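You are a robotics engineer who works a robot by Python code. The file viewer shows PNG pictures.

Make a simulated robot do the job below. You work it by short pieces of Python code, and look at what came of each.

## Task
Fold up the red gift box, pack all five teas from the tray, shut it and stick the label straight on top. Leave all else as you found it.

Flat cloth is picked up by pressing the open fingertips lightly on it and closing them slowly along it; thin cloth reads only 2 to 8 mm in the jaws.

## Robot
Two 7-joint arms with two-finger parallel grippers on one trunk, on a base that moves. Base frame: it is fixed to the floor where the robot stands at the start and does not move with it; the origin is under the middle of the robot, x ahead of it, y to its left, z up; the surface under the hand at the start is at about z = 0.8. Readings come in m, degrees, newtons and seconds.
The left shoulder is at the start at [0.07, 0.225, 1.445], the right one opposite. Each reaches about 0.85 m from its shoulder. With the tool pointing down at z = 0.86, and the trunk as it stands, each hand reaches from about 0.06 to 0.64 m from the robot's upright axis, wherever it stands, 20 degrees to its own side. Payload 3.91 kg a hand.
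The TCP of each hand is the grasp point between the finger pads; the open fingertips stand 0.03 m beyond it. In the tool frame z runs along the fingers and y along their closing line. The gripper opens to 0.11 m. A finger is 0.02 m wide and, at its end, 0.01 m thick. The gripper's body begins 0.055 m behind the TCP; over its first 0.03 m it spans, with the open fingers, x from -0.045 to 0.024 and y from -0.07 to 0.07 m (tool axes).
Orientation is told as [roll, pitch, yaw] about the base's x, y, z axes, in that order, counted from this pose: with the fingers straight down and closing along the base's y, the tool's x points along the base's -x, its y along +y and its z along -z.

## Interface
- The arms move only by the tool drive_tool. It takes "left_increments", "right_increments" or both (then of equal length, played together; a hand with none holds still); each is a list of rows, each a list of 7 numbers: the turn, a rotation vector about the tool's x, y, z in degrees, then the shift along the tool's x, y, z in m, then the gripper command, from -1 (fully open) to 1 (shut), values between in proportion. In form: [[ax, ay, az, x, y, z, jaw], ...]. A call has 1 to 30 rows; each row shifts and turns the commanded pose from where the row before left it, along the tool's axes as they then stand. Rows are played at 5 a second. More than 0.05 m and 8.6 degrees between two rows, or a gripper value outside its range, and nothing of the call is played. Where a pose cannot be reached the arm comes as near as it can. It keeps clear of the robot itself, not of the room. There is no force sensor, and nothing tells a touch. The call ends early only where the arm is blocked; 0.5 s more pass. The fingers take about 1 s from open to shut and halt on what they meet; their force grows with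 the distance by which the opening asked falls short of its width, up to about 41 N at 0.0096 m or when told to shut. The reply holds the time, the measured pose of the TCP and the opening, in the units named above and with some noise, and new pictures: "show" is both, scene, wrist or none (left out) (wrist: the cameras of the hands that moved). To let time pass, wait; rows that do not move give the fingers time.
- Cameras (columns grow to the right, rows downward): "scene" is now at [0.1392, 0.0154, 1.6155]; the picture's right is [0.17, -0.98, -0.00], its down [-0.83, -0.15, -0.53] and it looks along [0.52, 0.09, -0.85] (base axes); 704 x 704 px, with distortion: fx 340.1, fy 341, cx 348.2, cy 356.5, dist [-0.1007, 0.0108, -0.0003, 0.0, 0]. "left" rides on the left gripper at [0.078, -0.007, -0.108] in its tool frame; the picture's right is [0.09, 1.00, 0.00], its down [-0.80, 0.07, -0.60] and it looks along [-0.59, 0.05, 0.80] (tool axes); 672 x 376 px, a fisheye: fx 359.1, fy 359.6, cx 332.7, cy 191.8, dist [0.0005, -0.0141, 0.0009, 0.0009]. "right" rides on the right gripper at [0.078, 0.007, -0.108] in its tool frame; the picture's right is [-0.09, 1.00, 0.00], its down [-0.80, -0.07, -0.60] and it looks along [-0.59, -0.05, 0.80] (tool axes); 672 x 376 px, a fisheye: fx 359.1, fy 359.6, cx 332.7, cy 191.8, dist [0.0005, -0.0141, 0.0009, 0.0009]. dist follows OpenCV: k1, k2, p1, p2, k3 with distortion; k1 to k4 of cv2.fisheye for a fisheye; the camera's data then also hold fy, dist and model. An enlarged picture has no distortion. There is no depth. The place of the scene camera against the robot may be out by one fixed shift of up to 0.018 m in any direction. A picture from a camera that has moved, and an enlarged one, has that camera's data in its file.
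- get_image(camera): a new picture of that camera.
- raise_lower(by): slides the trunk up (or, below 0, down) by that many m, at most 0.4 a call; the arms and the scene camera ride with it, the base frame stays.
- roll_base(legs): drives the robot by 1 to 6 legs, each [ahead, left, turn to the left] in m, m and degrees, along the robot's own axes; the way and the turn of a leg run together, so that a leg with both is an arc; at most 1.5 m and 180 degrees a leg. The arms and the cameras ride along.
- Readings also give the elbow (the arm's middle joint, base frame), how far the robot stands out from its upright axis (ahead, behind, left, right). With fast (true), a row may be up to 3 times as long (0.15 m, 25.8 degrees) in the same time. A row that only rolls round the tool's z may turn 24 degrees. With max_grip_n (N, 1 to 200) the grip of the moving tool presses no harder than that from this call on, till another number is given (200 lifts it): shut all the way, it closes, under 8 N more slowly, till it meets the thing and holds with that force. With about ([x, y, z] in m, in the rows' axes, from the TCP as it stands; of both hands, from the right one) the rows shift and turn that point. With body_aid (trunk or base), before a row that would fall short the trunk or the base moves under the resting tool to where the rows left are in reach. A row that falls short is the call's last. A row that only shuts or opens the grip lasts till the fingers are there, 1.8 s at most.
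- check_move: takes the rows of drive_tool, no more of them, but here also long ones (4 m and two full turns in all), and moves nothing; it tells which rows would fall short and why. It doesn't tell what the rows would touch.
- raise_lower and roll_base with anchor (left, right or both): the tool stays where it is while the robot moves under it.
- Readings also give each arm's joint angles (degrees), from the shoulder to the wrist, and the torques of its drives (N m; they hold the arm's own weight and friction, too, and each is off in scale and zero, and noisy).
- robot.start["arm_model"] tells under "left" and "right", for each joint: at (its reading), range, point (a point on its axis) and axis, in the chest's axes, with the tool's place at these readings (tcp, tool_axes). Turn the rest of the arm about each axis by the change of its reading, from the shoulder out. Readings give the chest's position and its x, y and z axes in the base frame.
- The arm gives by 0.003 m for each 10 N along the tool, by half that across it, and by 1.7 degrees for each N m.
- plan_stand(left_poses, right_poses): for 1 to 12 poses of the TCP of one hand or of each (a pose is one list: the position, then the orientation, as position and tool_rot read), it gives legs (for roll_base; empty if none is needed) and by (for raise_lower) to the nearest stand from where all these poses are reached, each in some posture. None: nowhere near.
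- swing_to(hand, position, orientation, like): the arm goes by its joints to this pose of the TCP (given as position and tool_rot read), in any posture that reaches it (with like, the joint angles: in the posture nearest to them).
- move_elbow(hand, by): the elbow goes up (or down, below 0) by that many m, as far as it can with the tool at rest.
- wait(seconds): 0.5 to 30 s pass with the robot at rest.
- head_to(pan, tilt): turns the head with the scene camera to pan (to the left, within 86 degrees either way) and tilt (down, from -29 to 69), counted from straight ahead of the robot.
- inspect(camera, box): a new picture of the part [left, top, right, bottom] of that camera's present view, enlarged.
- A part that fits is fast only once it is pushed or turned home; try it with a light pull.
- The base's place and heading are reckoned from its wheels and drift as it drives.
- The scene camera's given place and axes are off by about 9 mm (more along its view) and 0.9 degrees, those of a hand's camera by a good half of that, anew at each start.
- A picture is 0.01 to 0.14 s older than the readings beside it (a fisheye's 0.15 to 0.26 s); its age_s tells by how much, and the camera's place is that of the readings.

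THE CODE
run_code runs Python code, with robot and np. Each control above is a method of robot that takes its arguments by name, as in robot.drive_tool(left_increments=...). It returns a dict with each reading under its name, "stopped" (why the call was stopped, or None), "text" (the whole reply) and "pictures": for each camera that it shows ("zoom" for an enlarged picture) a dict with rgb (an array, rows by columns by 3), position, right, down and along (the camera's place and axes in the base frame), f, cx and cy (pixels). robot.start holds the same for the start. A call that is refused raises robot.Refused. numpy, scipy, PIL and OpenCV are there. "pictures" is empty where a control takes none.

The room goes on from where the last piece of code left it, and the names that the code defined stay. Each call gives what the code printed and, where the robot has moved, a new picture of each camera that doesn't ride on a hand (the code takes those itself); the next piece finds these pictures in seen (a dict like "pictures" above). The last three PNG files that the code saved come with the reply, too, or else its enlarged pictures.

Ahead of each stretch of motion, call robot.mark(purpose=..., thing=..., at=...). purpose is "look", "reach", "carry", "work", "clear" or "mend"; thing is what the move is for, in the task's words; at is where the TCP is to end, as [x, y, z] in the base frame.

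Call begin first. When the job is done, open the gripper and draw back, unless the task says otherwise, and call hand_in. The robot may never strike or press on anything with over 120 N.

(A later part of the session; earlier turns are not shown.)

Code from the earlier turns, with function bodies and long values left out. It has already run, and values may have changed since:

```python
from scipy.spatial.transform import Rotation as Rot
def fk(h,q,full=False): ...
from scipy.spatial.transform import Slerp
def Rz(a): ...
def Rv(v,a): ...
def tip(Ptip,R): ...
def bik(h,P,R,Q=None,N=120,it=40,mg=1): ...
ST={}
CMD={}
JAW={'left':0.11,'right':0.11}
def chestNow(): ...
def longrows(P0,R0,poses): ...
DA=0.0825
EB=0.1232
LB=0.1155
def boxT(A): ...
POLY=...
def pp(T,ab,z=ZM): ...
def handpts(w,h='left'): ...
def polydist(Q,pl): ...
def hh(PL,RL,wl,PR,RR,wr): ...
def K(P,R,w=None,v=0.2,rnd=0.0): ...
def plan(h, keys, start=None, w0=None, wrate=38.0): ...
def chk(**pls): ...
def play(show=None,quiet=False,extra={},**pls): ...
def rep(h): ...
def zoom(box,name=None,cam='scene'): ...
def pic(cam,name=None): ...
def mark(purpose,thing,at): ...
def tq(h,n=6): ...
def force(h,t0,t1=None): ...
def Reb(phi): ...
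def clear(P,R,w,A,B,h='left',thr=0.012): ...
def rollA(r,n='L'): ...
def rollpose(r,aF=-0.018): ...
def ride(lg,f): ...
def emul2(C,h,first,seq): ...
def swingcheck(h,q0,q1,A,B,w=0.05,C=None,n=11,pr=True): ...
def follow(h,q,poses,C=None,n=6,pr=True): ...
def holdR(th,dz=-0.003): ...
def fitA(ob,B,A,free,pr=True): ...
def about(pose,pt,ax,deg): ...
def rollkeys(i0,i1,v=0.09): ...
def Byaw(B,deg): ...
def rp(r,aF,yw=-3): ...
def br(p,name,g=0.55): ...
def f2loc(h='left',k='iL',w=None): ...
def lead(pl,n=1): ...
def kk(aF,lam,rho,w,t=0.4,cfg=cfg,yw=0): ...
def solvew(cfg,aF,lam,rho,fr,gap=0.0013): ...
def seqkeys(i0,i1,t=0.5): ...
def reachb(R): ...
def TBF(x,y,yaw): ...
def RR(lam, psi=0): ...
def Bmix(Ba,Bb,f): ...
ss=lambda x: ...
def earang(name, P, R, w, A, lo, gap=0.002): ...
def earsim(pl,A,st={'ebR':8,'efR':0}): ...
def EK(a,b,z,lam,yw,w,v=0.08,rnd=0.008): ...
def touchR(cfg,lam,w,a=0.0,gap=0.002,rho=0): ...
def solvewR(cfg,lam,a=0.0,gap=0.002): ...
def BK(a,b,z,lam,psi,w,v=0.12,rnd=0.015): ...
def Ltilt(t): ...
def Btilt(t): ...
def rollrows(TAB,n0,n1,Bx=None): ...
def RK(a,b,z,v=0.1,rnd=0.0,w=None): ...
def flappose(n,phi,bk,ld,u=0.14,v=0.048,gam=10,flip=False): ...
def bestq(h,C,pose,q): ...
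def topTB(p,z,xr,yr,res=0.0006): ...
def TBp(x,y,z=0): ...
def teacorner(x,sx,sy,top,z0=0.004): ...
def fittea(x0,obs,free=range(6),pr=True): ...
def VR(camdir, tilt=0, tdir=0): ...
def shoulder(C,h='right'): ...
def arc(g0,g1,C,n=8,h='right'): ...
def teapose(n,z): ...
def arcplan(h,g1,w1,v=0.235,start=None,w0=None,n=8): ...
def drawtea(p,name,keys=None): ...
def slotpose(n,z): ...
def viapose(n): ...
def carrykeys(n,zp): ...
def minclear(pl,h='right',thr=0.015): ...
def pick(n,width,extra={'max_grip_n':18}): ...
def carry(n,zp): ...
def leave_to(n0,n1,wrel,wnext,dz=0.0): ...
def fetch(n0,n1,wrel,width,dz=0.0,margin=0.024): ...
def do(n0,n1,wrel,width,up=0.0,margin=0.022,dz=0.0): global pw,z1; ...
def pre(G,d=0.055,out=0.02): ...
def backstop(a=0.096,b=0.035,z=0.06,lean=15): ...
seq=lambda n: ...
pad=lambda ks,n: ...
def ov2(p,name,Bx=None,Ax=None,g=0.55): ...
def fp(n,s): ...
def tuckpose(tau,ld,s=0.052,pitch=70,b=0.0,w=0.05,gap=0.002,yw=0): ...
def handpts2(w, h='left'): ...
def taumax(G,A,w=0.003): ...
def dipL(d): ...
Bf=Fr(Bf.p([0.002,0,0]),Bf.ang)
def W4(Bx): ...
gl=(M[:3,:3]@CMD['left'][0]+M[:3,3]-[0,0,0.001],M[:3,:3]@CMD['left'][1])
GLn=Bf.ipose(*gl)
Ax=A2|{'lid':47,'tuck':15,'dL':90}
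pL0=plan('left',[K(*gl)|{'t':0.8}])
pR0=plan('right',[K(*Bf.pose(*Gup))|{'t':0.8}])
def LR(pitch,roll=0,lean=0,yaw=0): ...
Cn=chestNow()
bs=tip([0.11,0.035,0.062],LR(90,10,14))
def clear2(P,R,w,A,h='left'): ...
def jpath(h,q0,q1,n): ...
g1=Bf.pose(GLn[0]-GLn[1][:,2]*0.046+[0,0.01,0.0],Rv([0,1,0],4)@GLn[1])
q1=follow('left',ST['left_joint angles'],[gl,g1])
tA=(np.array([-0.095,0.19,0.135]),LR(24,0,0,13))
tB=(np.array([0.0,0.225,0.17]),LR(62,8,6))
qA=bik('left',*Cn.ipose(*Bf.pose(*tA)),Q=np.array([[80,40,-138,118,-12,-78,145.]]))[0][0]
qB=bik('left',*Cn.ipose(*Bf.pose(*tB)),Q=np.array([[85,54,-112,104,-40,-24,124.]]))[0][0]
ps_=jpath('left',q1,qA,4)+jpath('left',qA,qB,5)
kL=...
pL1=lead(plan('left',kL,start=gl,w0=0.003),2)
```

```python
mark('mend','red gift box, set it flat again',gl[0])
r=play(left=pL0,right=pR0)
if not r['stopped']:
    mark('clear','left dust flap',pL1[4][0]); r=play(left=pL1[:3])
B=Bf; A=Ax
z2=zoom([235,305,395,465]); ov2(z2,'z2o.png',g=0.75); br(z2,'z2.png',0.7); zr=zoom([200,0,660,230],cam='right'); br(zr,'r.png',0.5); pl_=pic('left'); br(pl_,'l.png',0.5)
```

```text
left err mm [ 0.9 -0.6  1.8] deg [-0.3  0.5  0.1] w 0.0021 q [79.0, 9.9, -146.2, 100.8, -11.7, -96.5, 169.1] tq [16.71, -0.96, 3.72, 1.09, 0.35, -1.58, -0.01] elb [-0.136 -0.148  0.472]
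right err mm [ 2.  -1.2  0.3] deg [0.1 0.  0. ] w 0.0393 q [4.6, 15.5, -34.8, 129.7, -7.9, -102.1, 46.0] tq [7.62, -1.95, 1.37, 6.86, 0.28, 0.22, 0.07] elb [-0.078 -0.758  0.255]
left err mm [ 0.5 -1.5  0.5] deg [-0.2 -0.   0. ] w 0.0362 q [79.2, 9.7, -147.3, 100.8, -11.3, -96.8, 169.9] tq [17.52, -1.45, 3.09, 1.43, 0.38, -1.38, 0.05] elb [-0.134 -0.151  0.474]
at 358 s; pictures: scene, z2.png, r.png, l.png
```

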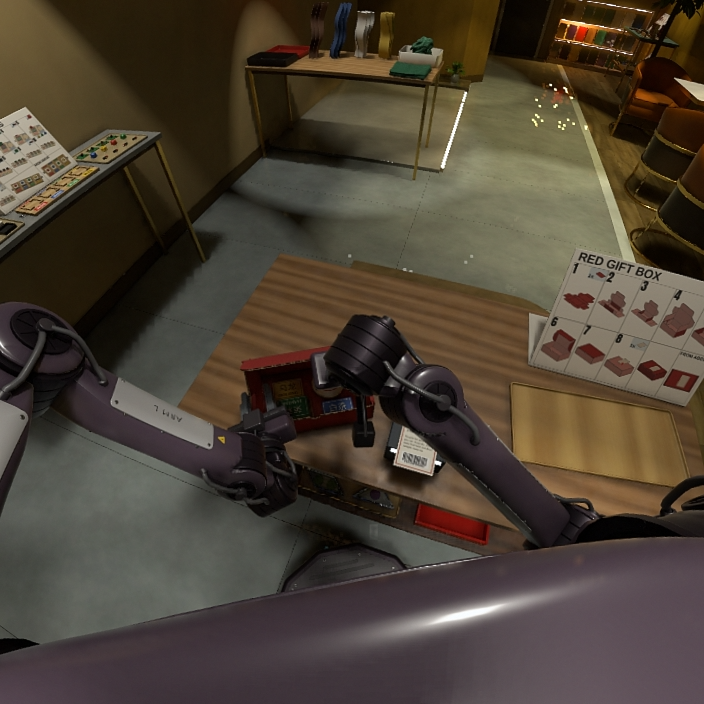

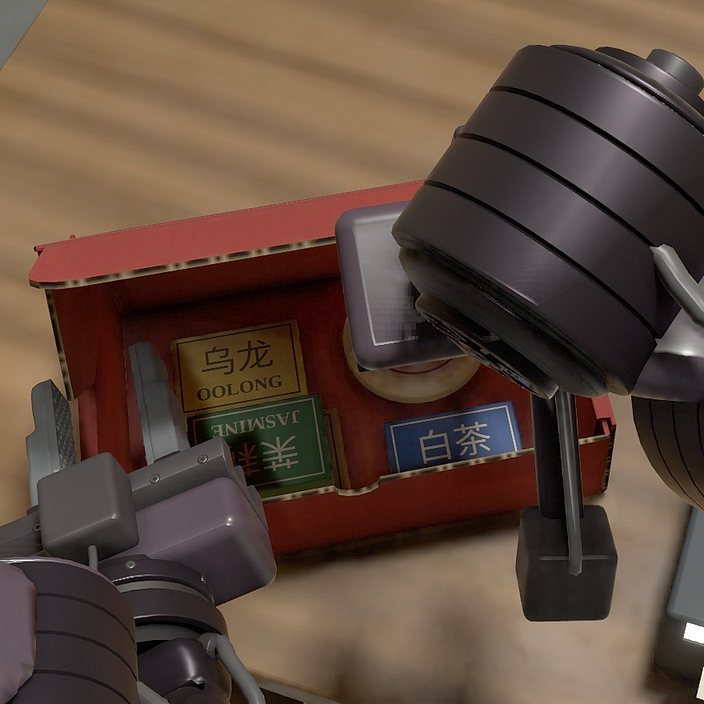

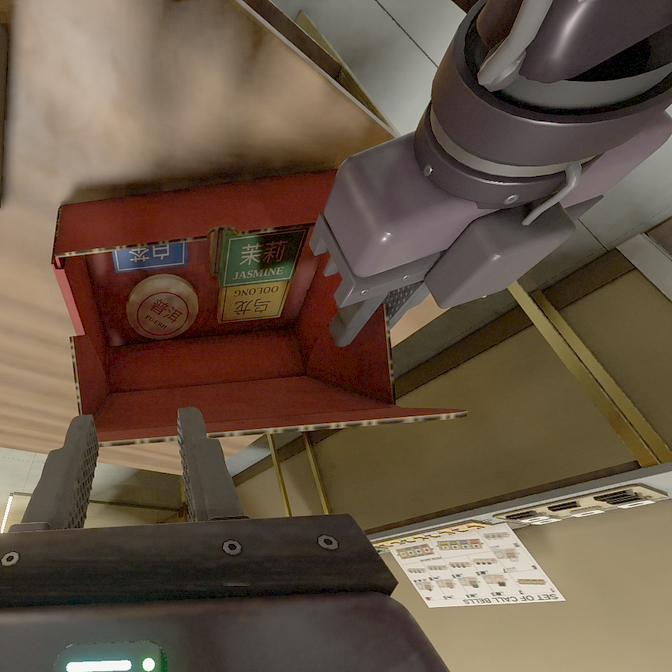

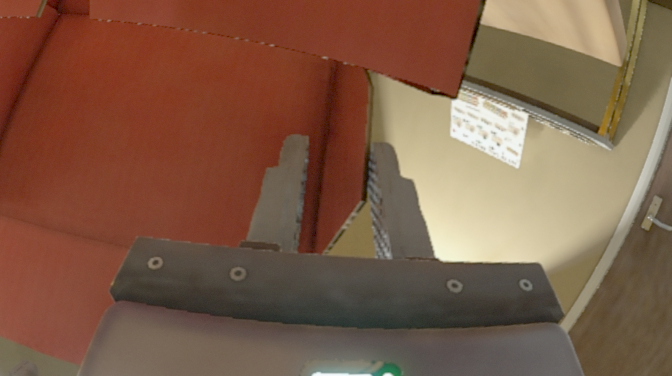

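```python
ob=[(z2,'front',(-0.16,0.011),(336,486)),(z2,'front',(-0.16,-0.011),(380,480)),(z2,'front',(-DA,-EB),(604,493)),(z2,'front',(-0.16,-EB),(612,435)),(z2,'lid',(0.32,LB),(35,249)),(z2,'dL',(0.289,0.184),(70,400)),(z2,'oL',(0.0833,0.204),(72,236)),
    (pl_,'front',(-0.16,EB),(458,95)),(pl_,'dL',(0.289,0.184),(363,202)),(pl_,'dL',(0.23,0.184),(371,88)),
    (zr,'front',(-0.16,-EB),(54,254)),(zr,'front',(-DA,-EB),(62,205)),(zr,'dR',(0.289,-0.184),(72,337)),(zr,'dL',(0.313,LB),(395,403)),(zr,'dR',(0.313,-LB),(80,414)),(zr,'tuck',(0.3917,0.094),(450,415))]
B2,A2=fitA(ob,B,A|{'lid':35,'dL':80,'dR':80,'tuck':10},['x','y','yaw','back','lid','tuck','dL','dR'])
ov2(z2,'z2o.png',B2,A2,g=0.75); ov2(zr,'r.png',B2,A2)
z3=zoom([235,345,285,395]); br(z3,'z3.png',0.5)
```

```text
(array([ 0.1483, -0.2981]), np.float64(29.73)) z 0.8010 rp [0. 0.] {'back': 90.0, 'front': 84.5, 'efL': 90.0, 'lid': 38.7, 'ebL': 90.0, 'oL': 90.0, 'sL': 90.0, 'iL': 90.0, 'ebR': 90.0, 'efR': 90.0, 'oR': 90.0, 'sR': 90.0, 'iR': 90.0, 'dL': 87.0, 'dR': 88.9, 'tuck': 24.6} res [ 0  3  2  0 -5 -3  0  1  3  2  0 -1 -1 -3  1 -2  0  0  0  0  0 -1  0 -1  0  6  0  7  2 13  3  0]
at 358 s; pictures: z2o.png, r.png, z3.png
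```

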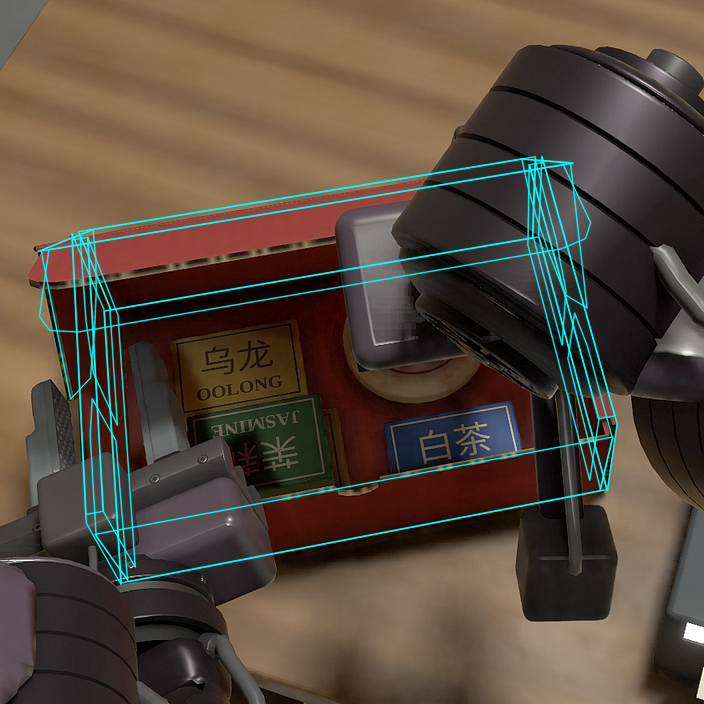

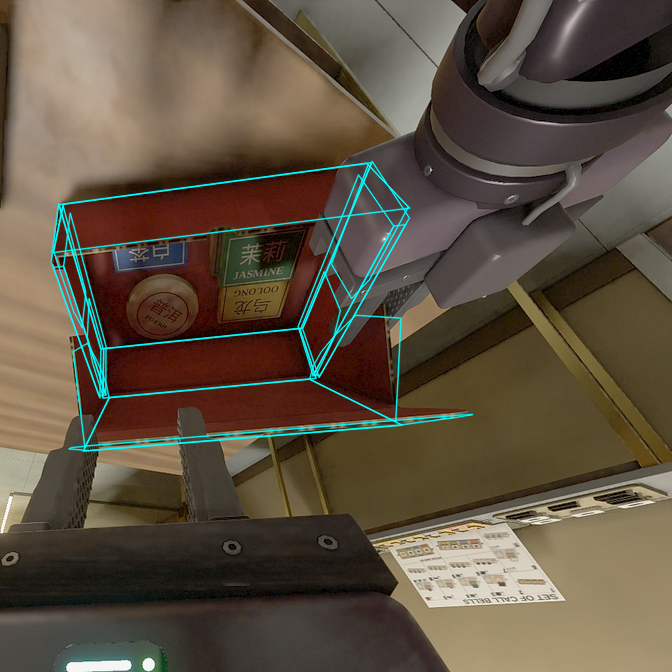

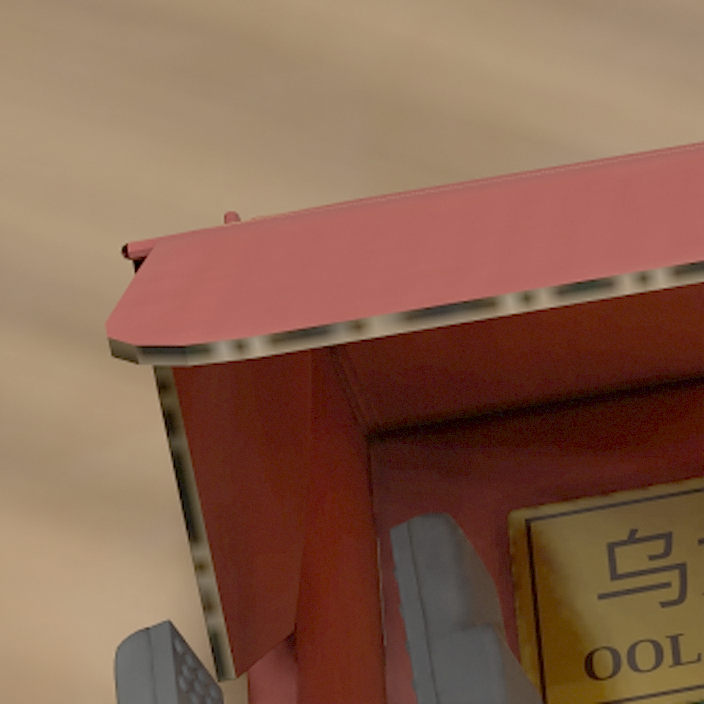

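```python
ob2=[o for o in ob if not(o[0] is zr and o[1] in('dL','dR','tuck'))]+[(z2,'tuck',(0.3917,0.094),(52,284)),(z2,'tuck',(0.375,0.11),(29,279)),(zr,'tuck',(0.3917,0.094),(450,415))]
B,A=fitA(ob2,B2,A2|{'tuck':12},['x','y','yaw','lid','tuck','dL']); BKW=A['back']
bs=tip([0.108,0.03,0.064],LR(90,25,14))
off=lambda g,d:(g[0]+B.R[:,1]*d,g[1])
ps2=[off(g,d) for g,d in zip(ps_,(0,0,0.003,0.008,0.014,0.018,0.016,0.01,0.005))]
kL=[K(*g1,v=0.1,rnd=0.01)]+[K(*g,v=0.14) for g in ps2[:-1]]+[K(*ps2[-1],w=0.01,v=0.14,rnd=0.02),K(*B.pose(np.array([0.116,0.17,0.125]),bs[1]),w=0.0,v=0.16,rnd=0.03),K(*B.pose(*bs),v=0.12)]
pL1=plan('left',kL)
print([clear2(*B.ipose(P,R),w,A) for P,R,w in pL1])
def tucktip(ld,tau,b=0.0): return pp(boxT({'back':BKW,'lid':ld,'tuck':tau})['tuck'],[(0.3917,b)])[0]
def edgepose(ld,tau,back=0.0,pitch=50,b=-0.03):
    R=Rv([0,1,0],-(90-pitch))@RR(0,90); return tucktip(ld,tau,b)-R[:,2]*(0.03+back),R
E0=edgepose(A['lid'],A['tuck'],0.018); GRn=B.ipose(*CMD['right']); print(GRn[0],E0[0])
pR1=plan('right',[K(*B.pose(*E0),w=0.05,v=0.03)]); pR1=[(*CMD['right'],JAW['right'])]*8+pR1
print([clear2(*B.ipose(P,R),w,A,'right') for P,R,w in pR1[7:]])
print(chk(left=pL1,right=pR1)[:200])
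seq=[B.pose(*E0)]+[B.pose(*edgepose(l,t)) for l,t in((40,12),(42,40),(44,65),(46,85))]+[B.pose(*tuckpose(t,l,0.047,p,-0.03,0.05)) for t,l,p in((45,44,62),(80,50,60),(108,56,55),(106,74,55))]
print(robot.check_move(right_increments=longrows(*CMD['right'],seq))['text'][:300]); follow('right',ST['right_joint angles'],seq)
```

```text
(array([ 0.148 , -0.2978]), np.float64(29.82)) z 0.8010 rp [0. 0.] {'back': 90.0, 'front': 84.5, 'efL': 90.0, 'lid': 38.4, 'ebL': 90.0, 'oL': 90.0, 'sL': 90.0, 'iL': 90.0, 'ebR': 90.0, 'efR': 90.0, 'oR': 90.0, 'sR': 90.0, 'iR': 90.0, 'dL': 87.4, 'dR': 88.9, 'tuck': 9.4} res [-1  3  1  0 -5 -3  0  1  1  1  0 -2 -2 -3  1 -2  0  1  0  0  0 -1  1  0 13  0  0  1  2 16]
[('dL', np.float64(10.5)), ('dL', np.float64(23.4)), ('dL', np.float64(18.3)), ('dL', np.float64(13.9)), ('dL', np.float64(38.9)), ('dL', np.float64(55.9)), ('dL', np.float64(52.7)), ('dL', np.float64(37.9)), ('dL', np.float64(30.8)), ('dL', np.float64(31.5)), ('lid', np.float64(36.8)), ('lid', np.float64(48.9)), ('lid', np.float64(41.4)), ('dL', np.float64(36.8)), ('dL', np.float64(40.6)), ('oL', np.float64(41.0)), ('oL', np.float64(26.7)), ('back', np.float64(19.3)), ('back', np.float64(16.5)), ('back', np.float64(15.0)), ('lid', np.float64(3.4)), ('lid', np.float64(0.3))]
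[-0.1146 -0.0657  0.2646] [-0.1001 -0.03    0.2894]
[('tuck', np.float64(23.9)), ('tuck', np.float64(20.4)), ('tuck', np.float64(17.4)), ('tuck', np.float64(15.0)), ('tuck', np.float64(13.7)), ('tuck', np.float64(13.7)), ('tuck', np.float64(15.1)), ('tuck', np.float64(16.7)), ('tuck', np.float64(18.1))]
every row is in reach
every row is in reach
    -> [ 19.  24. -49. 128. -12. -97.  64.] e 0.000 m 16 [-0.01 -0.76  0.28]
    -> [ 20.  26. -51. 126. -12. -94.  67.] e 0.000 m 18 [ 0.   -0.77  0.29]
    -> [ 24.  32. -62. 125. -12. -89.  78.] e 0.000 m 19 [ 0.02 -0.79  0.31]
    -> [ 30.  35. -71. 121. -11. -85.  86.] e 0.000 m 23 [ 0.05 -0.79  0.33]
    -> [ 34.  35. -77. 117. -10. -80.  89.] e 0.000 m 27 [ 0.06 -0.78  0.34]
    -> [  9.  11. -36. 118. -22. -96.  59.] e 0.000 m 19 [-0.07 -0.73  0.26]
    -> [ 12.  21. -45. 115. -20. -87.  69.] e 0.000 m 28 [-0.04 -0.76  0.27]
    -> [ 23.  30. -63. 111. -13. -79.  79.] e 0.000 m 33 [ 0.02 -0.78  0.3 ]
    -> [ 29.  32. -76. 105.  -6. -73.  83.] e 0.000 m 39 [ 0.04 -0.78  0.32]
at 358 s; pictures: scene
```

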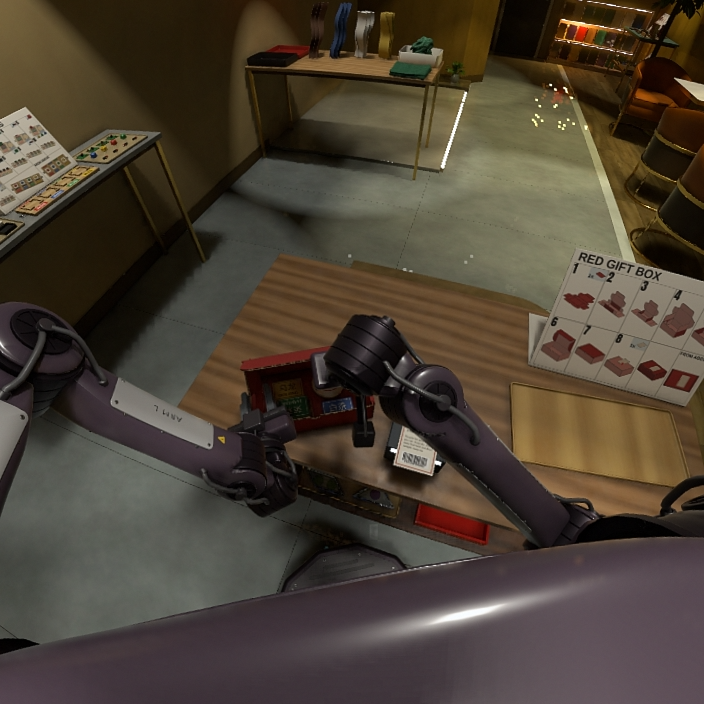

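```python
def bspose(b,z,R,gap=0.003):
    f=handpts(0.0,'left')['fing']@R.T; T=boxT(A)
    for a in np.arange(0.12,0.085,-0.0005):
        P=tip([a,b,z],R)[0]
        if min(polydist((f+P-T[k][:3,3])@T[k][:3,:3],POLY[k]).min() for k in('back','lid'))<gap: break
    return tip([a,b,z],R)
def clear3(P,R,w,A,h='left'):
    f=np.vstack([handpts2(w),handpts(w,h)['cam'],handpts(w,h)['wrist']])@R.T+P; T=boxT(A); return round(min(polydist((f-T[k][:3,3])@T[k][:3,:3],POLY[k]).min() for k in('lid','tuck','dL'))*1000,1)
res=[]
for b in (0.04,0.06,0.075):
    for roll in (20,35,50):
        for lean in (8,16):
            for pitch in (90,95):
                G=bspose(b,0.064,LR(pitch,roll,lean)); q,m=bestq('left',Cn,B.pose(*G),[80,10,-100,40,-60,10,110]); res.append((clear3(*G,0,A),b,roll,lean,pitch,int(m),None if q is None else int(q[3])))
for x in sorted(res,reverse=True)[:22]: print(x)
```

```text
(np.float64(23.4), 0.075, 35, 16, 95, -1, None)
(np.float64(21.3), 0.075, 35, 8, 95, -1, None)
(np.float64(20.9), 0.06, 35, 16, 95, -1, None)
(np.float64(14.5), 0.075, 35, 16, 90, 21, 23)
(np.float64(14.1), 0.075, 50, 16, 95, -1, None)
(np.float64(14.1), 0.06, 50, 16, 95, -1, None)
(np.float64(14.1), 0.04, 50, 16, 95, -1, None)
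(np.float64(13.5), 0.075, 50, 8, 95, -1, None)
(np.float64(13.5), 0.06, 50, 8, 95, -1, None)
(np.float64(13.5), 0.04, 50, 8, 95, -1, None)
(np.float64(12.8), 0.06, 35, 8, 95, -1, None)
(np.float64(12.3), 0.075, 35, 8, 90, 10, 14)
(np.float64(11.9), 0.04, 35, 8, 95, -1, None)
(np.float64(11.2), 0.075, 20, 16, 95, 1, 14)
(np.float64(11.2), 0.06, 35, 16, 90, 19, 22)
(np.float64(8.3), 0.075, 20, 8, 95, -1, None)
(np.float64(8.3), 0.06, 20, 8, 95, -1, None)
(np.float64(8.3), 0.04, 20, 8, 95, -1, None)
(np.float64(6.3), 0.04, 35, 16, 95, -1, None)
(np.float64(4.7), 0.075, 50, 16, 90, 20, 22)
(np.float64(4.7), 0.06, 50, 16, 90, 18, 22)
(np.float64(4.7), 0.06, 20, 16, 95, -1, None)
at 358 s; pictures: none, as the robot has not moved
```

```python
bs=bspose(0.07,0.064,LR(90,35,16),0.005); print(bs[0]+0.03*bs[1][:,2])
kL=[K(*g1,v=0.1,rnd=0.01)]+[K(*g,v=0.14) for g in ps2[:-1]]+[K(*ps2[-1],w=0.01,v=0.14,rnd=0.02),K(*B.pose(np.array([0.108,0.19,0.125]),bs[1]),w=0.0,v=0.16,rnd=0.03),K(*B.pose(bs[0]+[0.008,0.012,0.004],bs[1]),v=0.12,rnd=0.008),K(*B.pose(*bs),v=0.04)]
pL1=plan('left',kL); print([clear2(*B.ipose(P,R),w,A)[1] for P,R,w in pL1])
def edgepose(ld,tau,back=0.0,pitch=50,b=-0.005):
    R=Rv([0,1,0],-(90-pitch))@RR(0,90); return tucktip(ld,tau,b)-R[:,2]*(0.03+back),R
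E0=edgepose(A['lid'],A['tuck'],0.014)
pR1=[(*CMD['right'],JAW['right'])]*8+plan('right',[K(*B.pose(*E0),w=0.06,v=0.04)])
t=chk(left=pL1,right=pR1); print(t)
if t.startswith('every'):
    mark('reach','back of the red gift box and its tuck flap',pL1[-1][0]); r=play(left=pL1,right=pR1)
pr_=pic('right'); zr=zoom([200,40,480,240],cam='right'); br(zr,'r.png',0.6); ov2(zr,'ro.png'); pl_=pic('left'); ov2(pl_,'l.png')
```

```text
[0.101 0.07  0.064]
[np.float64(10.6), np.float64(23.6), np.float64(17.9), np.float64(14.4), np.float64(39.8), np.float64(55.8), np.float64(51.7), np.float64(37.3), np.float64(30.6), np.float64(31.8), np.float64(37.7), np.float64(49.8), np.float64(47.3), np.float64(47.7), np.float64(50.9), np.float64(55.9), np.float64(45.1), np.float64(28.4), np.float64(12.1), np.float64(12.3), np.float64(12.4), np.float64(8.9), np.float64(4.6)]
every row is in reach
left err mm [ 0.8 -2.5  2.1] deg [ 0.1  0.2 -0. ] w 0.0002 q [78.7, 1.1, -126.9, 31.4, -45.9, 35.1, 102.7] tq [26.54, -0.82, 2.37, -2.75, 0.29, 0.36, -0.01] elb [-0.109 -0.194  0.476]
right err mm [ 0.9 -1.2  0.1] deg [ 0.1  0.3 -0.1] w 0.0604 q [22.6, 20.6, -53.2, 125.7, -13.0, -99.1, 68.6] tq [9.13, -2.2, 2.86, 6.48, 0.62, 0.21, 0.05] elb [ 0.002 -0.737  0.286]
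at 363 s; pictures: scene, r.png, ro.png, l.png
```

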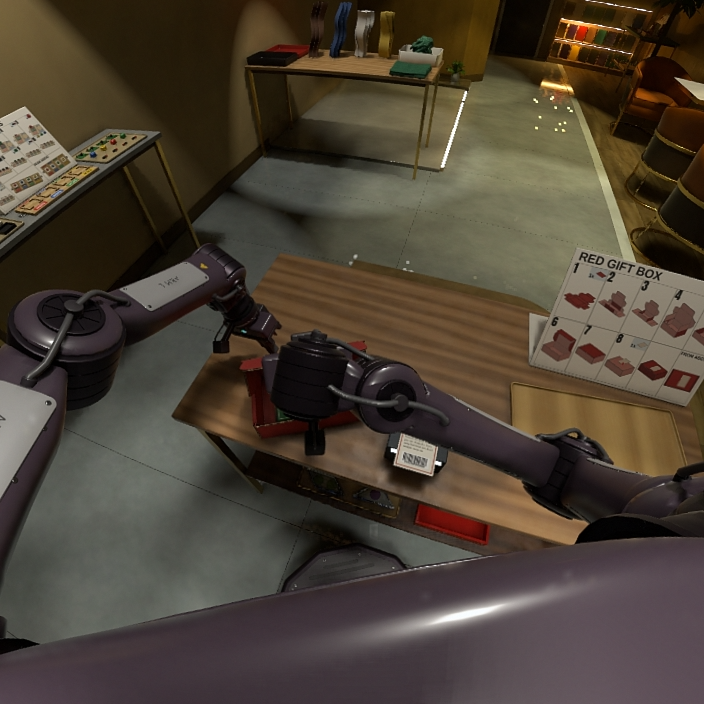

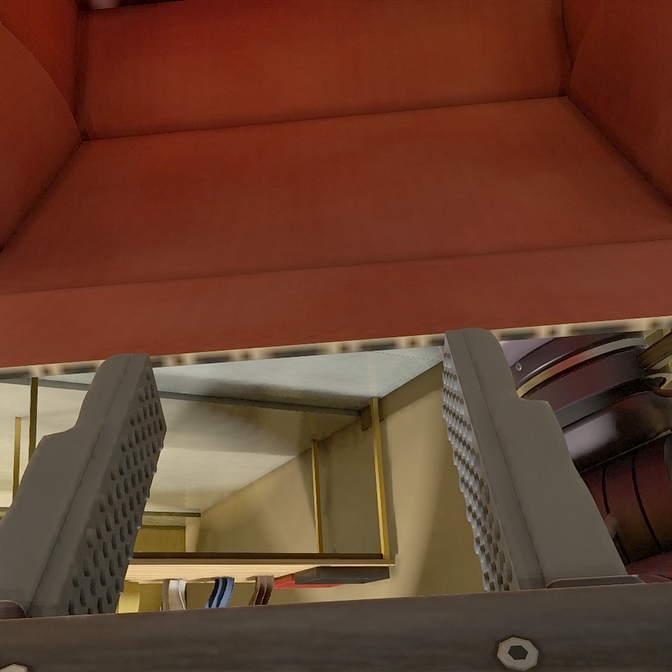

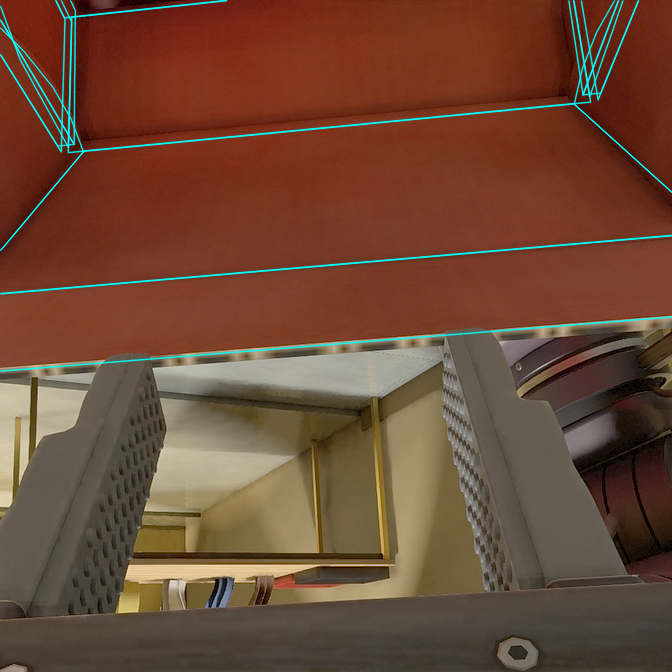

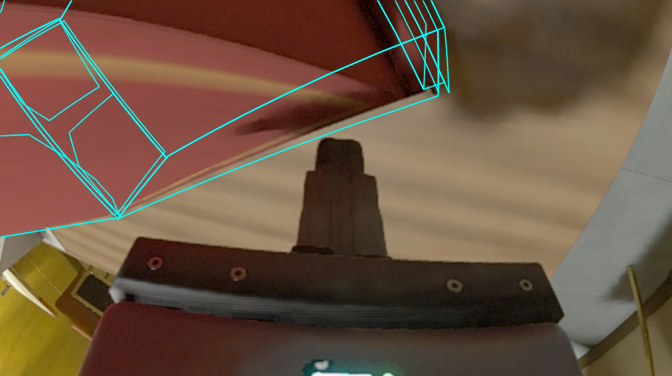

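```python
Hh=pp(boxT(A)['back'],[(0.1605,0)])[0]; tp=tucktip(A['lid'],A['tuck'])-Hh; r0=np.hypot(tp[0],tp[2]); ph0=np.degrees(np.arctan2(tp[2],-tp[0])); print(Hh,r0,ph0)
def polar(r,ph,pitch=50,b=-0.005):
    R=Rv([0,1,0],-(90-pitch))@RR(0,90); return tip(Hh+[-r*np.cos(np.radians(ph)),b,r*np.sin(np.radians(ph))],R)
bs=(bs[0]+[-0.006,0,-0.001],bs[1]); pL=plan('left',[K(*B.pose(*bs),v=0.012)])
kR=[K(*B.pose(*polar(r0+0.001,ph0+1)),v=0.02),K(*B.pose(*polar(r0-0.004,ph0-1)),v=0.015),K(*B.pose(*polar(0.221,42)),v=0.03)]
pR=plan('right',kR); mark('work','tuck flap of the lid',pR[-1][0]); t0=tq('right')
r=play(left=pL,right=pR); print(force('right',t0))
pr_=pic('right'); ov2(pr_,'r.png',B,A|{'lid':37,'tuck':37}); pl_=pic('left'); ov2(pl_,'l.png',B,A|{'lid':37,'tuck':37}); z2=zoom([225,325,325,425]); br(z2,'z2.png',0.6)
```

```text
[0.0825 0.     0.0792] 0.23041582887494286 48.79942923918599
left err mm [ 0.7 -0.7  3.8] deg [0.3 0.1 0.2] w 0.0002 q [79.2, 3.0, -125.3, 34.7, -46.1, 32.6, 102.7] tq [23.96, -2.39, 2.58, -1.45, 0.04, 0.95, 0.01] elb [-0.115 -0.184  0.48 ]
right err mm [-1.1 -1.3  2.8] deg [ 0.2  0.2 -0.1] w 0.0603 q [24.5, 25.0, -59.1, 123.6, -12.6, -94.3, 74.7] tq [8.22, 0.07, 3.56, 4.05, 0.75, 0.38, -0.01] elb [ 0.015 -0.752  0.293]
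[ 4.3649 -1.1129 -4.9818]
at 366 s; pictures: scene, r.png, l.png, z2.png
```

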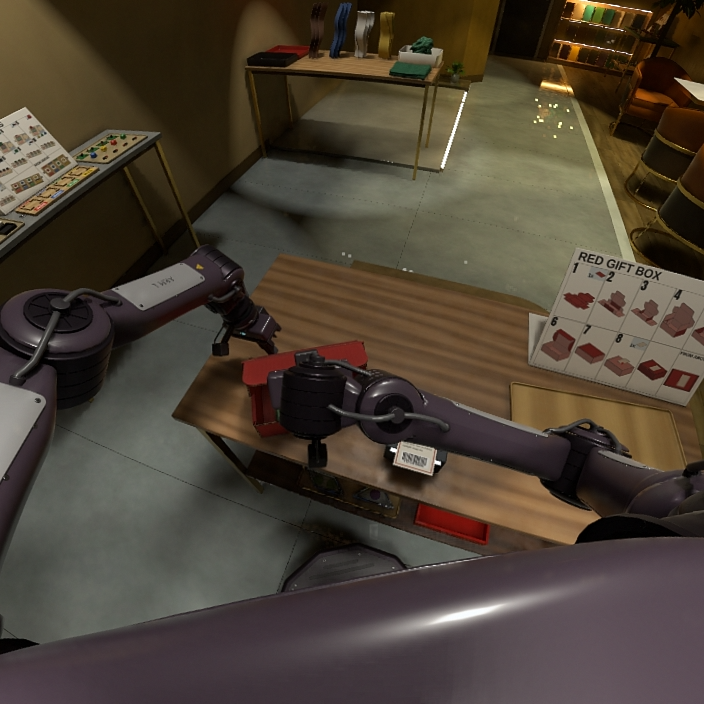

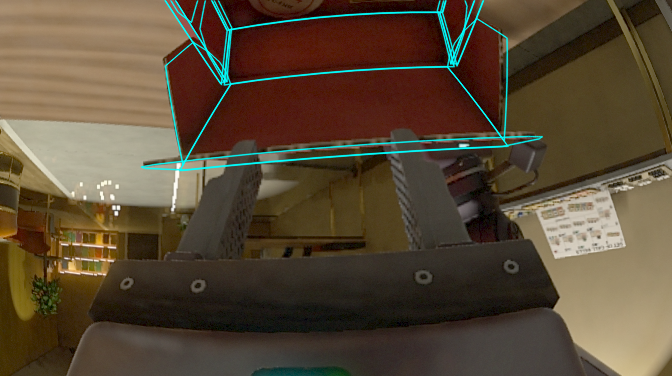

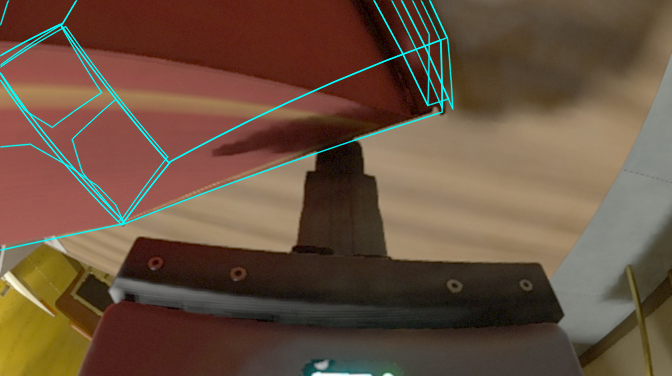

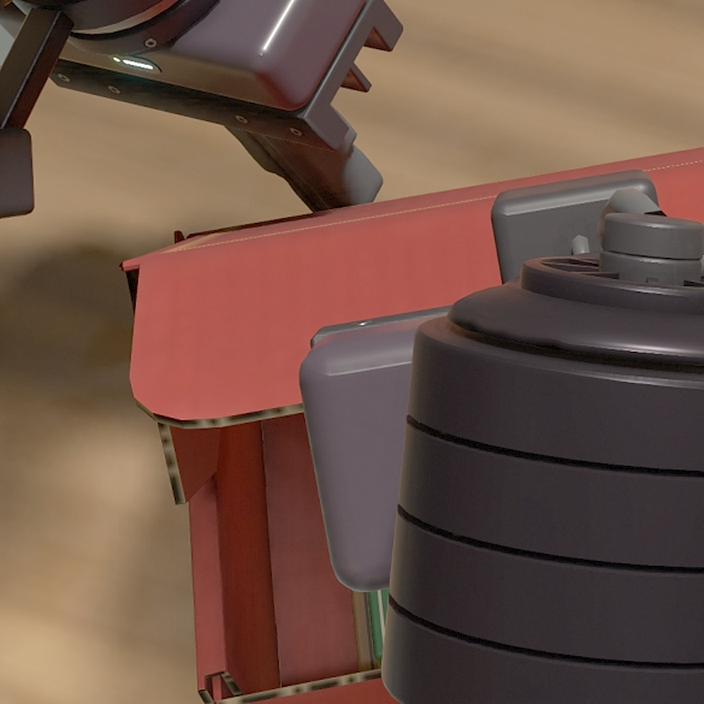

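```python
kR=[K(*B.pose(*polar(0.209,34)),v=0.05),K(*B.pose(*polar(0.193,26.5)),v=0.05),K(*B.pose(*polar(0.174,21.5)),v=0.05)]
pR=plan('right',kR); mark('work','tuck flap of the lid',pR[-1][0])
r=play(right=pR); print(force('right',t0)); rep('left')
Ax=A|{'lid':45,'tuck':88}
pr_=pic('right'); ov2(pr_,'r.png',B,Ax); pl_=pic('left'); ov2(pl_,'l.png',B,Ax); z2=zoom([225,325,385,485]); ov2(z2,'z2.png',B,Ax,0.7)
```

```text
right err mm [ 0.1 -0.3  2.6] deg [ 0.2  0.2 -0.2] w 0.0605 q [34.6, 30.7, -77.3, 114.3, -9.5, -82.6, 88.5] tq [10.01, -0.4, 4.61, 4.81, 0.9, -0.11, 0.02] elb [ 0.053 -0.763  0.329]
[ 4.6087 -1.3924 -1.0421]
left err mm [ 0.9 -0.7  3.7] deg [0.2 0.1 0.2] w 0.0002 q [79.4, 3.2, -125.1, 35.2, -46.2, 32.4, 102.7] tq [23.32, -1.54, 2.62, -1.46, 0.11, 0.89, -0.03] elb [-0.114 -0.183  0.479]
at 368 s; pictures: scene, r.png, l.png, z2.png
```

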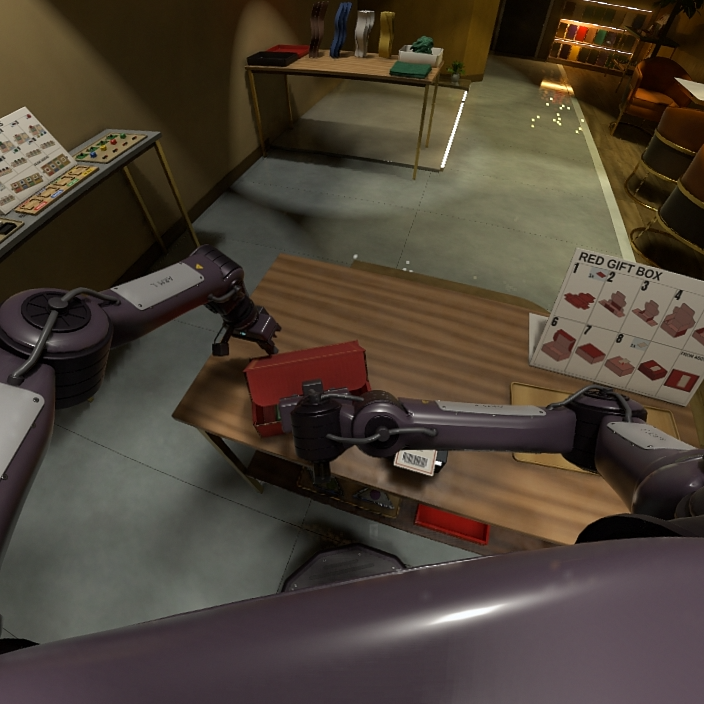

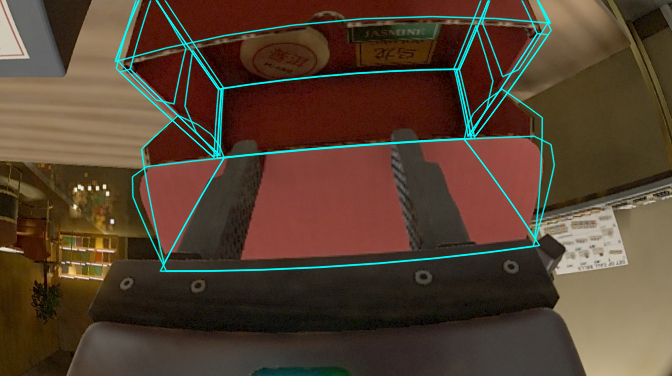

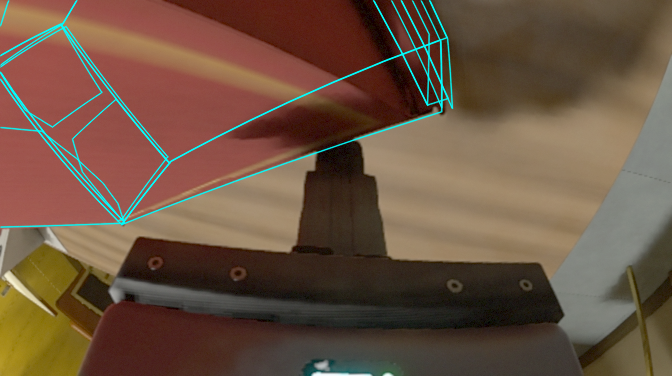

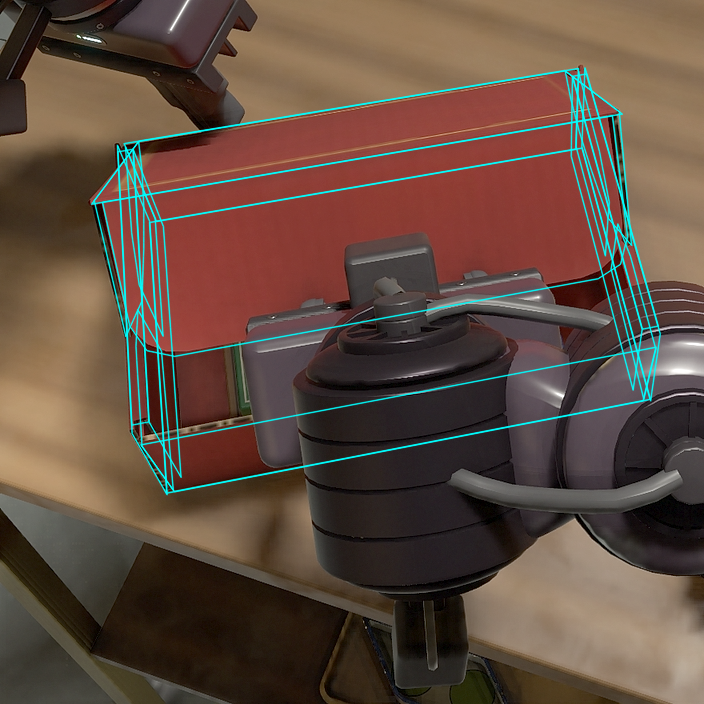

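```python
def RL(p): return Rv([0,1,0],-(90-p))@RR(0,0)
def fing(w,R,front):
    sy=np.sign(R[0,1])*(-1 if front else 1); f=handpts(w,'right')['fing']; return f[f[:,1]*sy>0]@R.T, R@[0,sy*(w/2+0.005),0.027]
def Lpose(tau,ld,s=0.04,p=60,w=0.047,b=0.01,gap=0.0016):
    R=RL(p); f,off=fing(w,R,True); T=boxT({'back':BKW,'lid':ld,'tuck':tau})['tuck']; c=pp(T,[(0.32+s,b)])[0]; nrm=-T[:3,2]
    for d in np.arange(0.04,0.0,-0.0005):
        if polydist((f-off+c+nrm*d-T[:3,3])@T[:3,:3],POLY['tuck']).min()<gap: break
    return c+nrm*d-off,R
def gaps(G,w,tau,ld):
    T=boxT(A|{'lid':ld,'tuck':tau}); d=lambda f,k:round(polydist((f+G[0]-T[k][:3,3])@T[k][:3,:3],POLY[k]).min()*1000,1)
    fr,_=fing(w,G[1],True); re,off=fing(w,G[1],False); u=((G[0]+off-T['lid'][:3,3])@T['lid'][:3,:3])[0]-0.1605
    return dict(rear_lid=d(re,'lid'),rear_tuck=d(re,'tuck'),u=round(u,3),fr_tuck=d(fr,'tuck'),fr_wall=d(fr,'front'),tip=tucktip(ld,tau)[[0,2]].round(3).tolist())
def Upose(ld,u,p,w,b=0.01,gap=0.0016):
    R=RL(p); f,off=fing(w,R,False); T=boxT({'back':BKW,'lid':ld})['lid']; c=pp(T,[(0.1605+u,b)])[0]; nrm=-T[:3,2]
    for d in np.arange(0.04,0.0,-0.0005):
        if polydist((f-off+c+nrm*d-T[:3,3])@T[:3,:3],POLY['lid']).min()<gap: break
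    return c+nrm*d-off,R
LSQ=[(46,40,64),(62,44,63),(80,49,62),(97,55,61),(107,61,60),(107,66,59),(105,70,58)]
for tau,ld,p in LSQ: G=Lpose(tau,ld,0.04,p,0.05); print(tau,ld,G[0].round(3),gaps(G,0.05,tau,ld))
for ld,u,p,w,tau in((70,0.125,58,0.05,105),(70,0.125,68,0.056,97),(70,0.125,76,0.07,94),(78,0.125,80,0.08,92),(90,0.125,84,0.08,89)):
    G=Upose(ld,u,p,w); print(ld,p,w,G[0].round(3),gaps(G,w,tau,ld))
```

```text
46 40 [-0.044  0.01   0.248] {'rear_lid': np.float64(32.7), 'rear_tuck': np.float64(32.7), 'u': np.float64(0.177), 'fr_tuck': np.float64(1.4), 'fr_wall': np.float64(130.5), 'tip': [-0.091, 0.207]}
62 44 [-0.053  0.01   0.226] {'rear_lid': np.float64(19.2), 'rear_tuck': np.float64(19.2), 'u': np.float64(0.165), 'fr_tuck': np.float64(1.1), 'fr_wall': np.float64(106.3), 'tip': [-0.097, 0.174]}
80 49 [-0.058  0.01   0.201] {'rear_lid': np.float64(11.7), 'rear_tuck': np.float64(14.9), 'u': np.float64(0.15), 'fr_tuck': np.float64(1.1), 'fr_wall': np.float64(80.8), 'tip': [-0.093, 0.139]}
97 55 [-0.059  0.01   0.177] {'rear_lid': np.float64(7.6), 'rear_tuck': np.float64(17.9), 'u': np.float64(0.135), 'fr_tuck': np.float64(1.3), 'fr_wall': np.float64(57.1), 'tip': [-0.081, 0.108]}
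107 61 [-0.059  0.01   0.158] {'rear_lid': np.float64(5.3), 'rear_tuck': np.float64(23.0), 'u': np.float64(0.124), 'fr_tuck': np.float64(1.3), 'fr_wall': np.float64(38.8), 'tip': [-0.071, 0.087]}
107 66 [-0.063  0.01   0.144] {'rear_lid': np.float64(3.0), 'rear_tuck': np.float64(24.9), 'u': np.float64(0.12), 'fr_tuck': np.float64(1.2), 'fr_wall': np.float64(25.3), 'tip': [-0.072, 0.073]}
105 70 [-0.066  0.01   0.134] {'rear_lid': np.float64(1.0), 'rear_tuck': np.float64(25.4), 'u': np.float64(0.119), 'fr_tuck': np.float64(1.2), 'fr_wall': np.float64(15.0), 'tip': [-0.073, 0.063]}
70 58 0.05 [-0.072  0.01   0.136] {'rear_lid': np.float64(1.2), 'rear_tuck': np.float64(21.8), 'u': np.float64(0.125), 'fr_tuck': np.float64(7.0), 'fr_wall': np.float64(14.2), 'tip': [-0.073, 0.063]}
70 68 0.056 [-0.073  0.01   0.142] {'rear_lid': np.float64(1.4), 'rear_tuck': np.float64(25.3), 'u': np.float64(0.125), 'fr_tuck': np.float64(13.2), 'fr_wall': np.float64(22.2), 'tip': [-0.083, 0.064]}
70 76 0.07 [-0.078  0.01   0.145] {'rear_lid': np.float64(1.2), 'rear_tuck': np.float64(27.3), 'u': np.float64(0.125), 'fr_tuck': np.float64(28.6), 'fr_wall': np.float64(32.4), 'tip': [-0.087, 0.065]}
78 80 0.08 [-0.087  0.01   0.13 ] {'rear_lid': np.float64(1.3), 'rear_tuck': np.float64(29.3), 'u': np.float64(0.125), 'fr_tuck': np.float64(44.2), 'fr_wall': np.float64(34.9), 'tip': [-0.085, 0.042]}
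90 84 0.08 [-0.09   0.01   0.107] {'rear_lid': np.float64(1.5), 'rear_tuck': np.float64(29.9), 'u': np.float64(0.125), 'fr_tuck': np.float64(49.6), 'fr_wall': np.float64(36.7), 'tip': [-0.078, 0.008]}
at 368 s; pictures: none, as the robot has not moved
```

```python
def epose(ld,tau,back=0):
    R=Rv([0,1,0],-40)@RR(0,90); return tucktip(ld,tau,-0.005)-R[:,2]*(0.03+back)+R[:,0]*0.002,R
print(epose(45,88)[0],B.ipose(*CMD['right'])[0])
Hov=Lpose(44,38,0.042,62,0.046); Hov=(Hov[0]+[0,0,0.01],Hov[1]); E=epose(41,42,0.016)
mid=(0.5*(E[0]+Hov[0])+[-0.012,0,0.012],Slerp([0,1],Rot.from_matrix([E[1],Hov[1]]))([0.5])[0].as_matrix())
kR=[K(*B.pose(*epose(45,70)),v=0.07),K(*B.pose(*epose(44,55)),v=0.07),K(*B.pose(*epose(42,44)),v=0.06),K(*B.pose(*E),v=0.06,rnd=0.005),K(*B.pose(*mid),w=0.046,v=0.08,rnd=0.02),K(*B.pose(*Hov),v=0.08)]
pR=plan('right',kR,wrate=42)
for P,R,w in pR[6:]: g=B.ipose(P,R); print(g[0].round(3),[clear2(*g,w,A|{'lid':l,'tuck':t},'right')[1] for l,t in((38,43),(42,50),(36,48))],round(hh(*B.ipose(*CMD['left']),0.0,*g,w),3))
seq=[B.pose(*Lpose(t,l,0.04,p,0.046)) for t,l,p in LSQ]+[B.pose(*Upose(l,0.122,p,w)) for l,p,w in((70,68,0.056),(72,76,0.07),(90,84,0.08))]
print(robot.check_move(right_increments=longrows(*CMD['right'],[(k['P'],k['R']) for k in kR]+seq))['text'][:300]); follow('right',ST['right_joint angles'],[(k['P'],k['R']) for k in kR[-3:]]+seq)
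print([round(hh(*B.ipose(*CMD['left']),0.0,*B.ipose(*g),0.06),3) for g in seq])
```

```text
[-0.1032 -0.005   0.165 ] [-0.0987 -0.005   0.166 ]
[-0.123 -0.005  0.242] [np.float64(13.1), np.float64(23.1), np.float64(16.2)] 0.136
[-0.118 -0.003  0.247] [np.float64(13.6), np.float64(25.0), np.float64(16.4)] 0.136
[-0.113 -0.002  0.251] [np.float64(13.4), np.float64(25.7), np.float64(16.0)] 0.136
[-0.108 -0.001  0.256] [np.float64(15.4), np.float64(26.6), np.float64(17.1)] 0.135
[-0.102  0.001  0.259] [np.float64(15.0), np.float64(27.0), np.float64(17.7)] 0.132
[-0.095  0.002  0.262] [np.float64(13.6), np.float64(27.0), np.float64(16.3)] 0.126
[-0.088  0.003  0.264] [np.float64(11.3), np.float64(26.9), np.float64(13.9)] 0.118
[-0.081  0.005  0.265] [np.float64(8.5), np.float64(26.6), np.float64(10.9)] 0.109
[-0.072  0.006  0.265] [np.float64(5.4), np.float64(25.9), np.float64(6.9)] 0.1
[-0.063  0.007  0.265] [np.float64(6.5), np.float64(25.4), np.float64(6.1)] 0.09
[-0.053  0.009  0.264] [np.float64(8.1), np.float64(25.3), np.float64(7.2)] 0.08
[-0.044  0.01   0.264] [np.float64(10.2), np.float64(25.6), np.float64(8.8)] 0.072
right hand would fall short: row 6, 7, 8, 9 (row 6: the arm would meet the robot's body; short by 0.048 m and 42.0 degrees; another posture of the arm reaches the last pose; with body_aid the robot looks for a place from which the rows are in reach)
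    -> [ 27.  28. -65. 125. -12. -94.  80.] e 0.000 m 19 [ 0.03 -0.76  0.31]
    -> [ 14.  11. -42. 121. -27. -98.  24.] e 0.000 m 17 [-0.05 -0.72  0.26]
    -> [  17.   -4.  -29.  107.  -43. -102.  -19.] e 0.000 m 13 [-0.07 -0.64  0.27]
    -> [  17.   -4.  -29.  105.  -43. -101.  -20.] e 0.000 m 14 [-0.07 -0.64  0.26]
    -> [ 16.   1. -33. 105. -43. -97. -15.] e 0.000 m 18 [-0.06 -0.67  0.26]
    -> [ 17.   7. -38. 104. -42. -92. -10.] e 0.000 m 23 [-0.05 -0.69  0.26]
    -> [ 20.  11. -45. 103. -40. -87.  -5.] e 0.000 m 28 [-0.02 -0.7   0.27]
    -> [ 23.  15. -51. 101. -37. -83.  -1.] e 0.000 m 32 [-0.   -0.71  0.28]
    -> [ 26.  18. -56. 100. -34. -80.   1.] e 0.000 m 35 [ 0.01 -0.72  0.29]
    -> [ 28.  20. -61. 100. -31. -79.   3.] e 0.000 m 36 [ 0.02 -0.72  0.3 ]
    -> [ 16.   7. -40.  97. -43. -87.  -7.] e 0.000 m 28 [-0.05 -0.69  0.26]
    -> [ 12.  -3. -28.  94. -47. -95. -15.] e 0.000 m 20 [-0.09 -0.66  0.26]
    -> [ 11.  -7. -23.  87. -48. -96. -19.] e 0.000 m 16 [-0.1  -0.64  0.26]
[np.float64(0.062), np.float64(0.062), np.float64(0.061), np.float64(0.058), np.float64(0.057), np.float64(0.062), np.float64(0.068), np.float64(0.062), np.float64(0.058), np.float64(0.058)]
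at 368 s; pictures: scene
```

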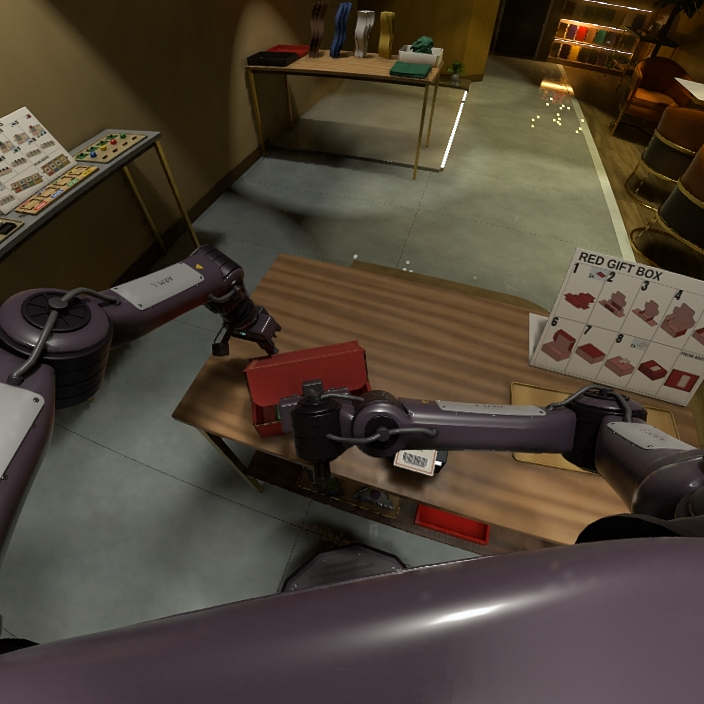

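```python
def RL(p): return Rv([0,1,0],-(90-p))@RR(0,PSI)
def build(W,b):
    Hov=Lpose(44,38,0.042,62,W,b); Hov=(Hov[0]+[0,0,0.011],Hov[1]); E=epose(41,42,0.016); E=(E[0]+[0.003,0,0],E[1])
    mid=(0.5*(E[0]+Hov[0])+[-0.012,0,0.016],Slerp([0,1],Rot.from_matrix([E[1],Hov[1]]))([0.5])[0].as_matrix())
    sh=lambda g:(g[0]+[0.004,0,0.001],g[1])
    kR=[K(*B.pose(*sh(epose(45,70))),v=0.07),K(*B.pose(*sh(epose(44,55))),v=0.07),K(*B.pose(*sh(epose(42,44))),v=0.06),K(*B.pose(*E),v=0.06,rnd=0.005),K(*B.pose(*mid),w=W,v=0.08,rnd=0.02),K(*B.pose(*Hov),v=0.08)]
    seq=[B.pose(*Lpose(t,l,0.04,p,W,b)) for t,l,p in LSQ]+[B.pose(*Upose(l,0.122,p,w,b)) for l,p,w in((70,68,W+0.01),(72,76,W+0.024),(90,84,W+0.034))]
    return kR,seq
for PSI,W,b in ((20,0.052,0.0),(35,0.064,0.0),(145,0.064,-0.02),(160,0.052,-0.02),(175,0.047,-0.03)):
    kR,seq=build(W,b); print(PSI,gaps(B.ipose(*seq[5]),W,107,66),min(round(hh(*B.ipose(*CMD['left']),0.0,*B.ipose(*g),0.06),3) for g in seq))
    print('   ',robot.check_move(right_increments=longrows(*CMD['right'],[(k['P'],k['R']) for k in kR]+seq))['text'][:160])
```

```text
20 {'rear_lid': np.float64(0.6), 'rear_tuck': np.float64(18.0), 'u': np.float64(0.123), 'fr_tuck': np.float64(1.3), 'fr_wall': np.float64(22.0), 'tip': [-0.072, 0.073]} 0.051
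    right hand would fall short: row 6, 7, 8, 9, 16 (row 6: the arm would meet the robot's body; short by 0.041 m and 28.0 degrees; another posture of the arm reach
35 {'rear_lid': np.float64(0.3), 'rear_tuck': np.float64(17.5), 'u': np.float64(0.124), 'fr_tuck': np.float64(1.4), 'fr_wall': np.float64(20.5), 'tip': [-0.072, 0.073]} 0.052
    right hand would fall short: row 6, 7, 8 (row 6: the arm would meet the robot's body; short by 0.033 m and 17.0 degrees; another posture of the arm reaches the 
145 {'rear_lid': np.float64(0.3), 'rear_tuck': np.float64(17.5), 'u': np.float64(0.124), 'fr_tuck': np.float64(1.4), 'fr_wall': np.float64(20.5), 'tip': [-0.072, 0.073]} 0.059
    every row is in reach
160 {'rear_lid': np.float64(0.6), 'rear_tuck': np.float64(18.0), 'u': np.float64(0.123), 'fr_tuck': np.float64(1.3), 'fr_wall': np.float64(22.0), 'tip': [-0.072, 0.073]} 0.066
    every row is in reach
175 {'rear_lid': np.float64(0.0), 'rear_tuck': np.float64(20.1), 'u': np.float64(0.123), 'fr_tuck': np.float64(1.5), 'fr_wall': np.float64(24.3), 'tip': [-0.072, 0.073]} 0.081
    every row is in reach
at 368 s; pictures: scene
```

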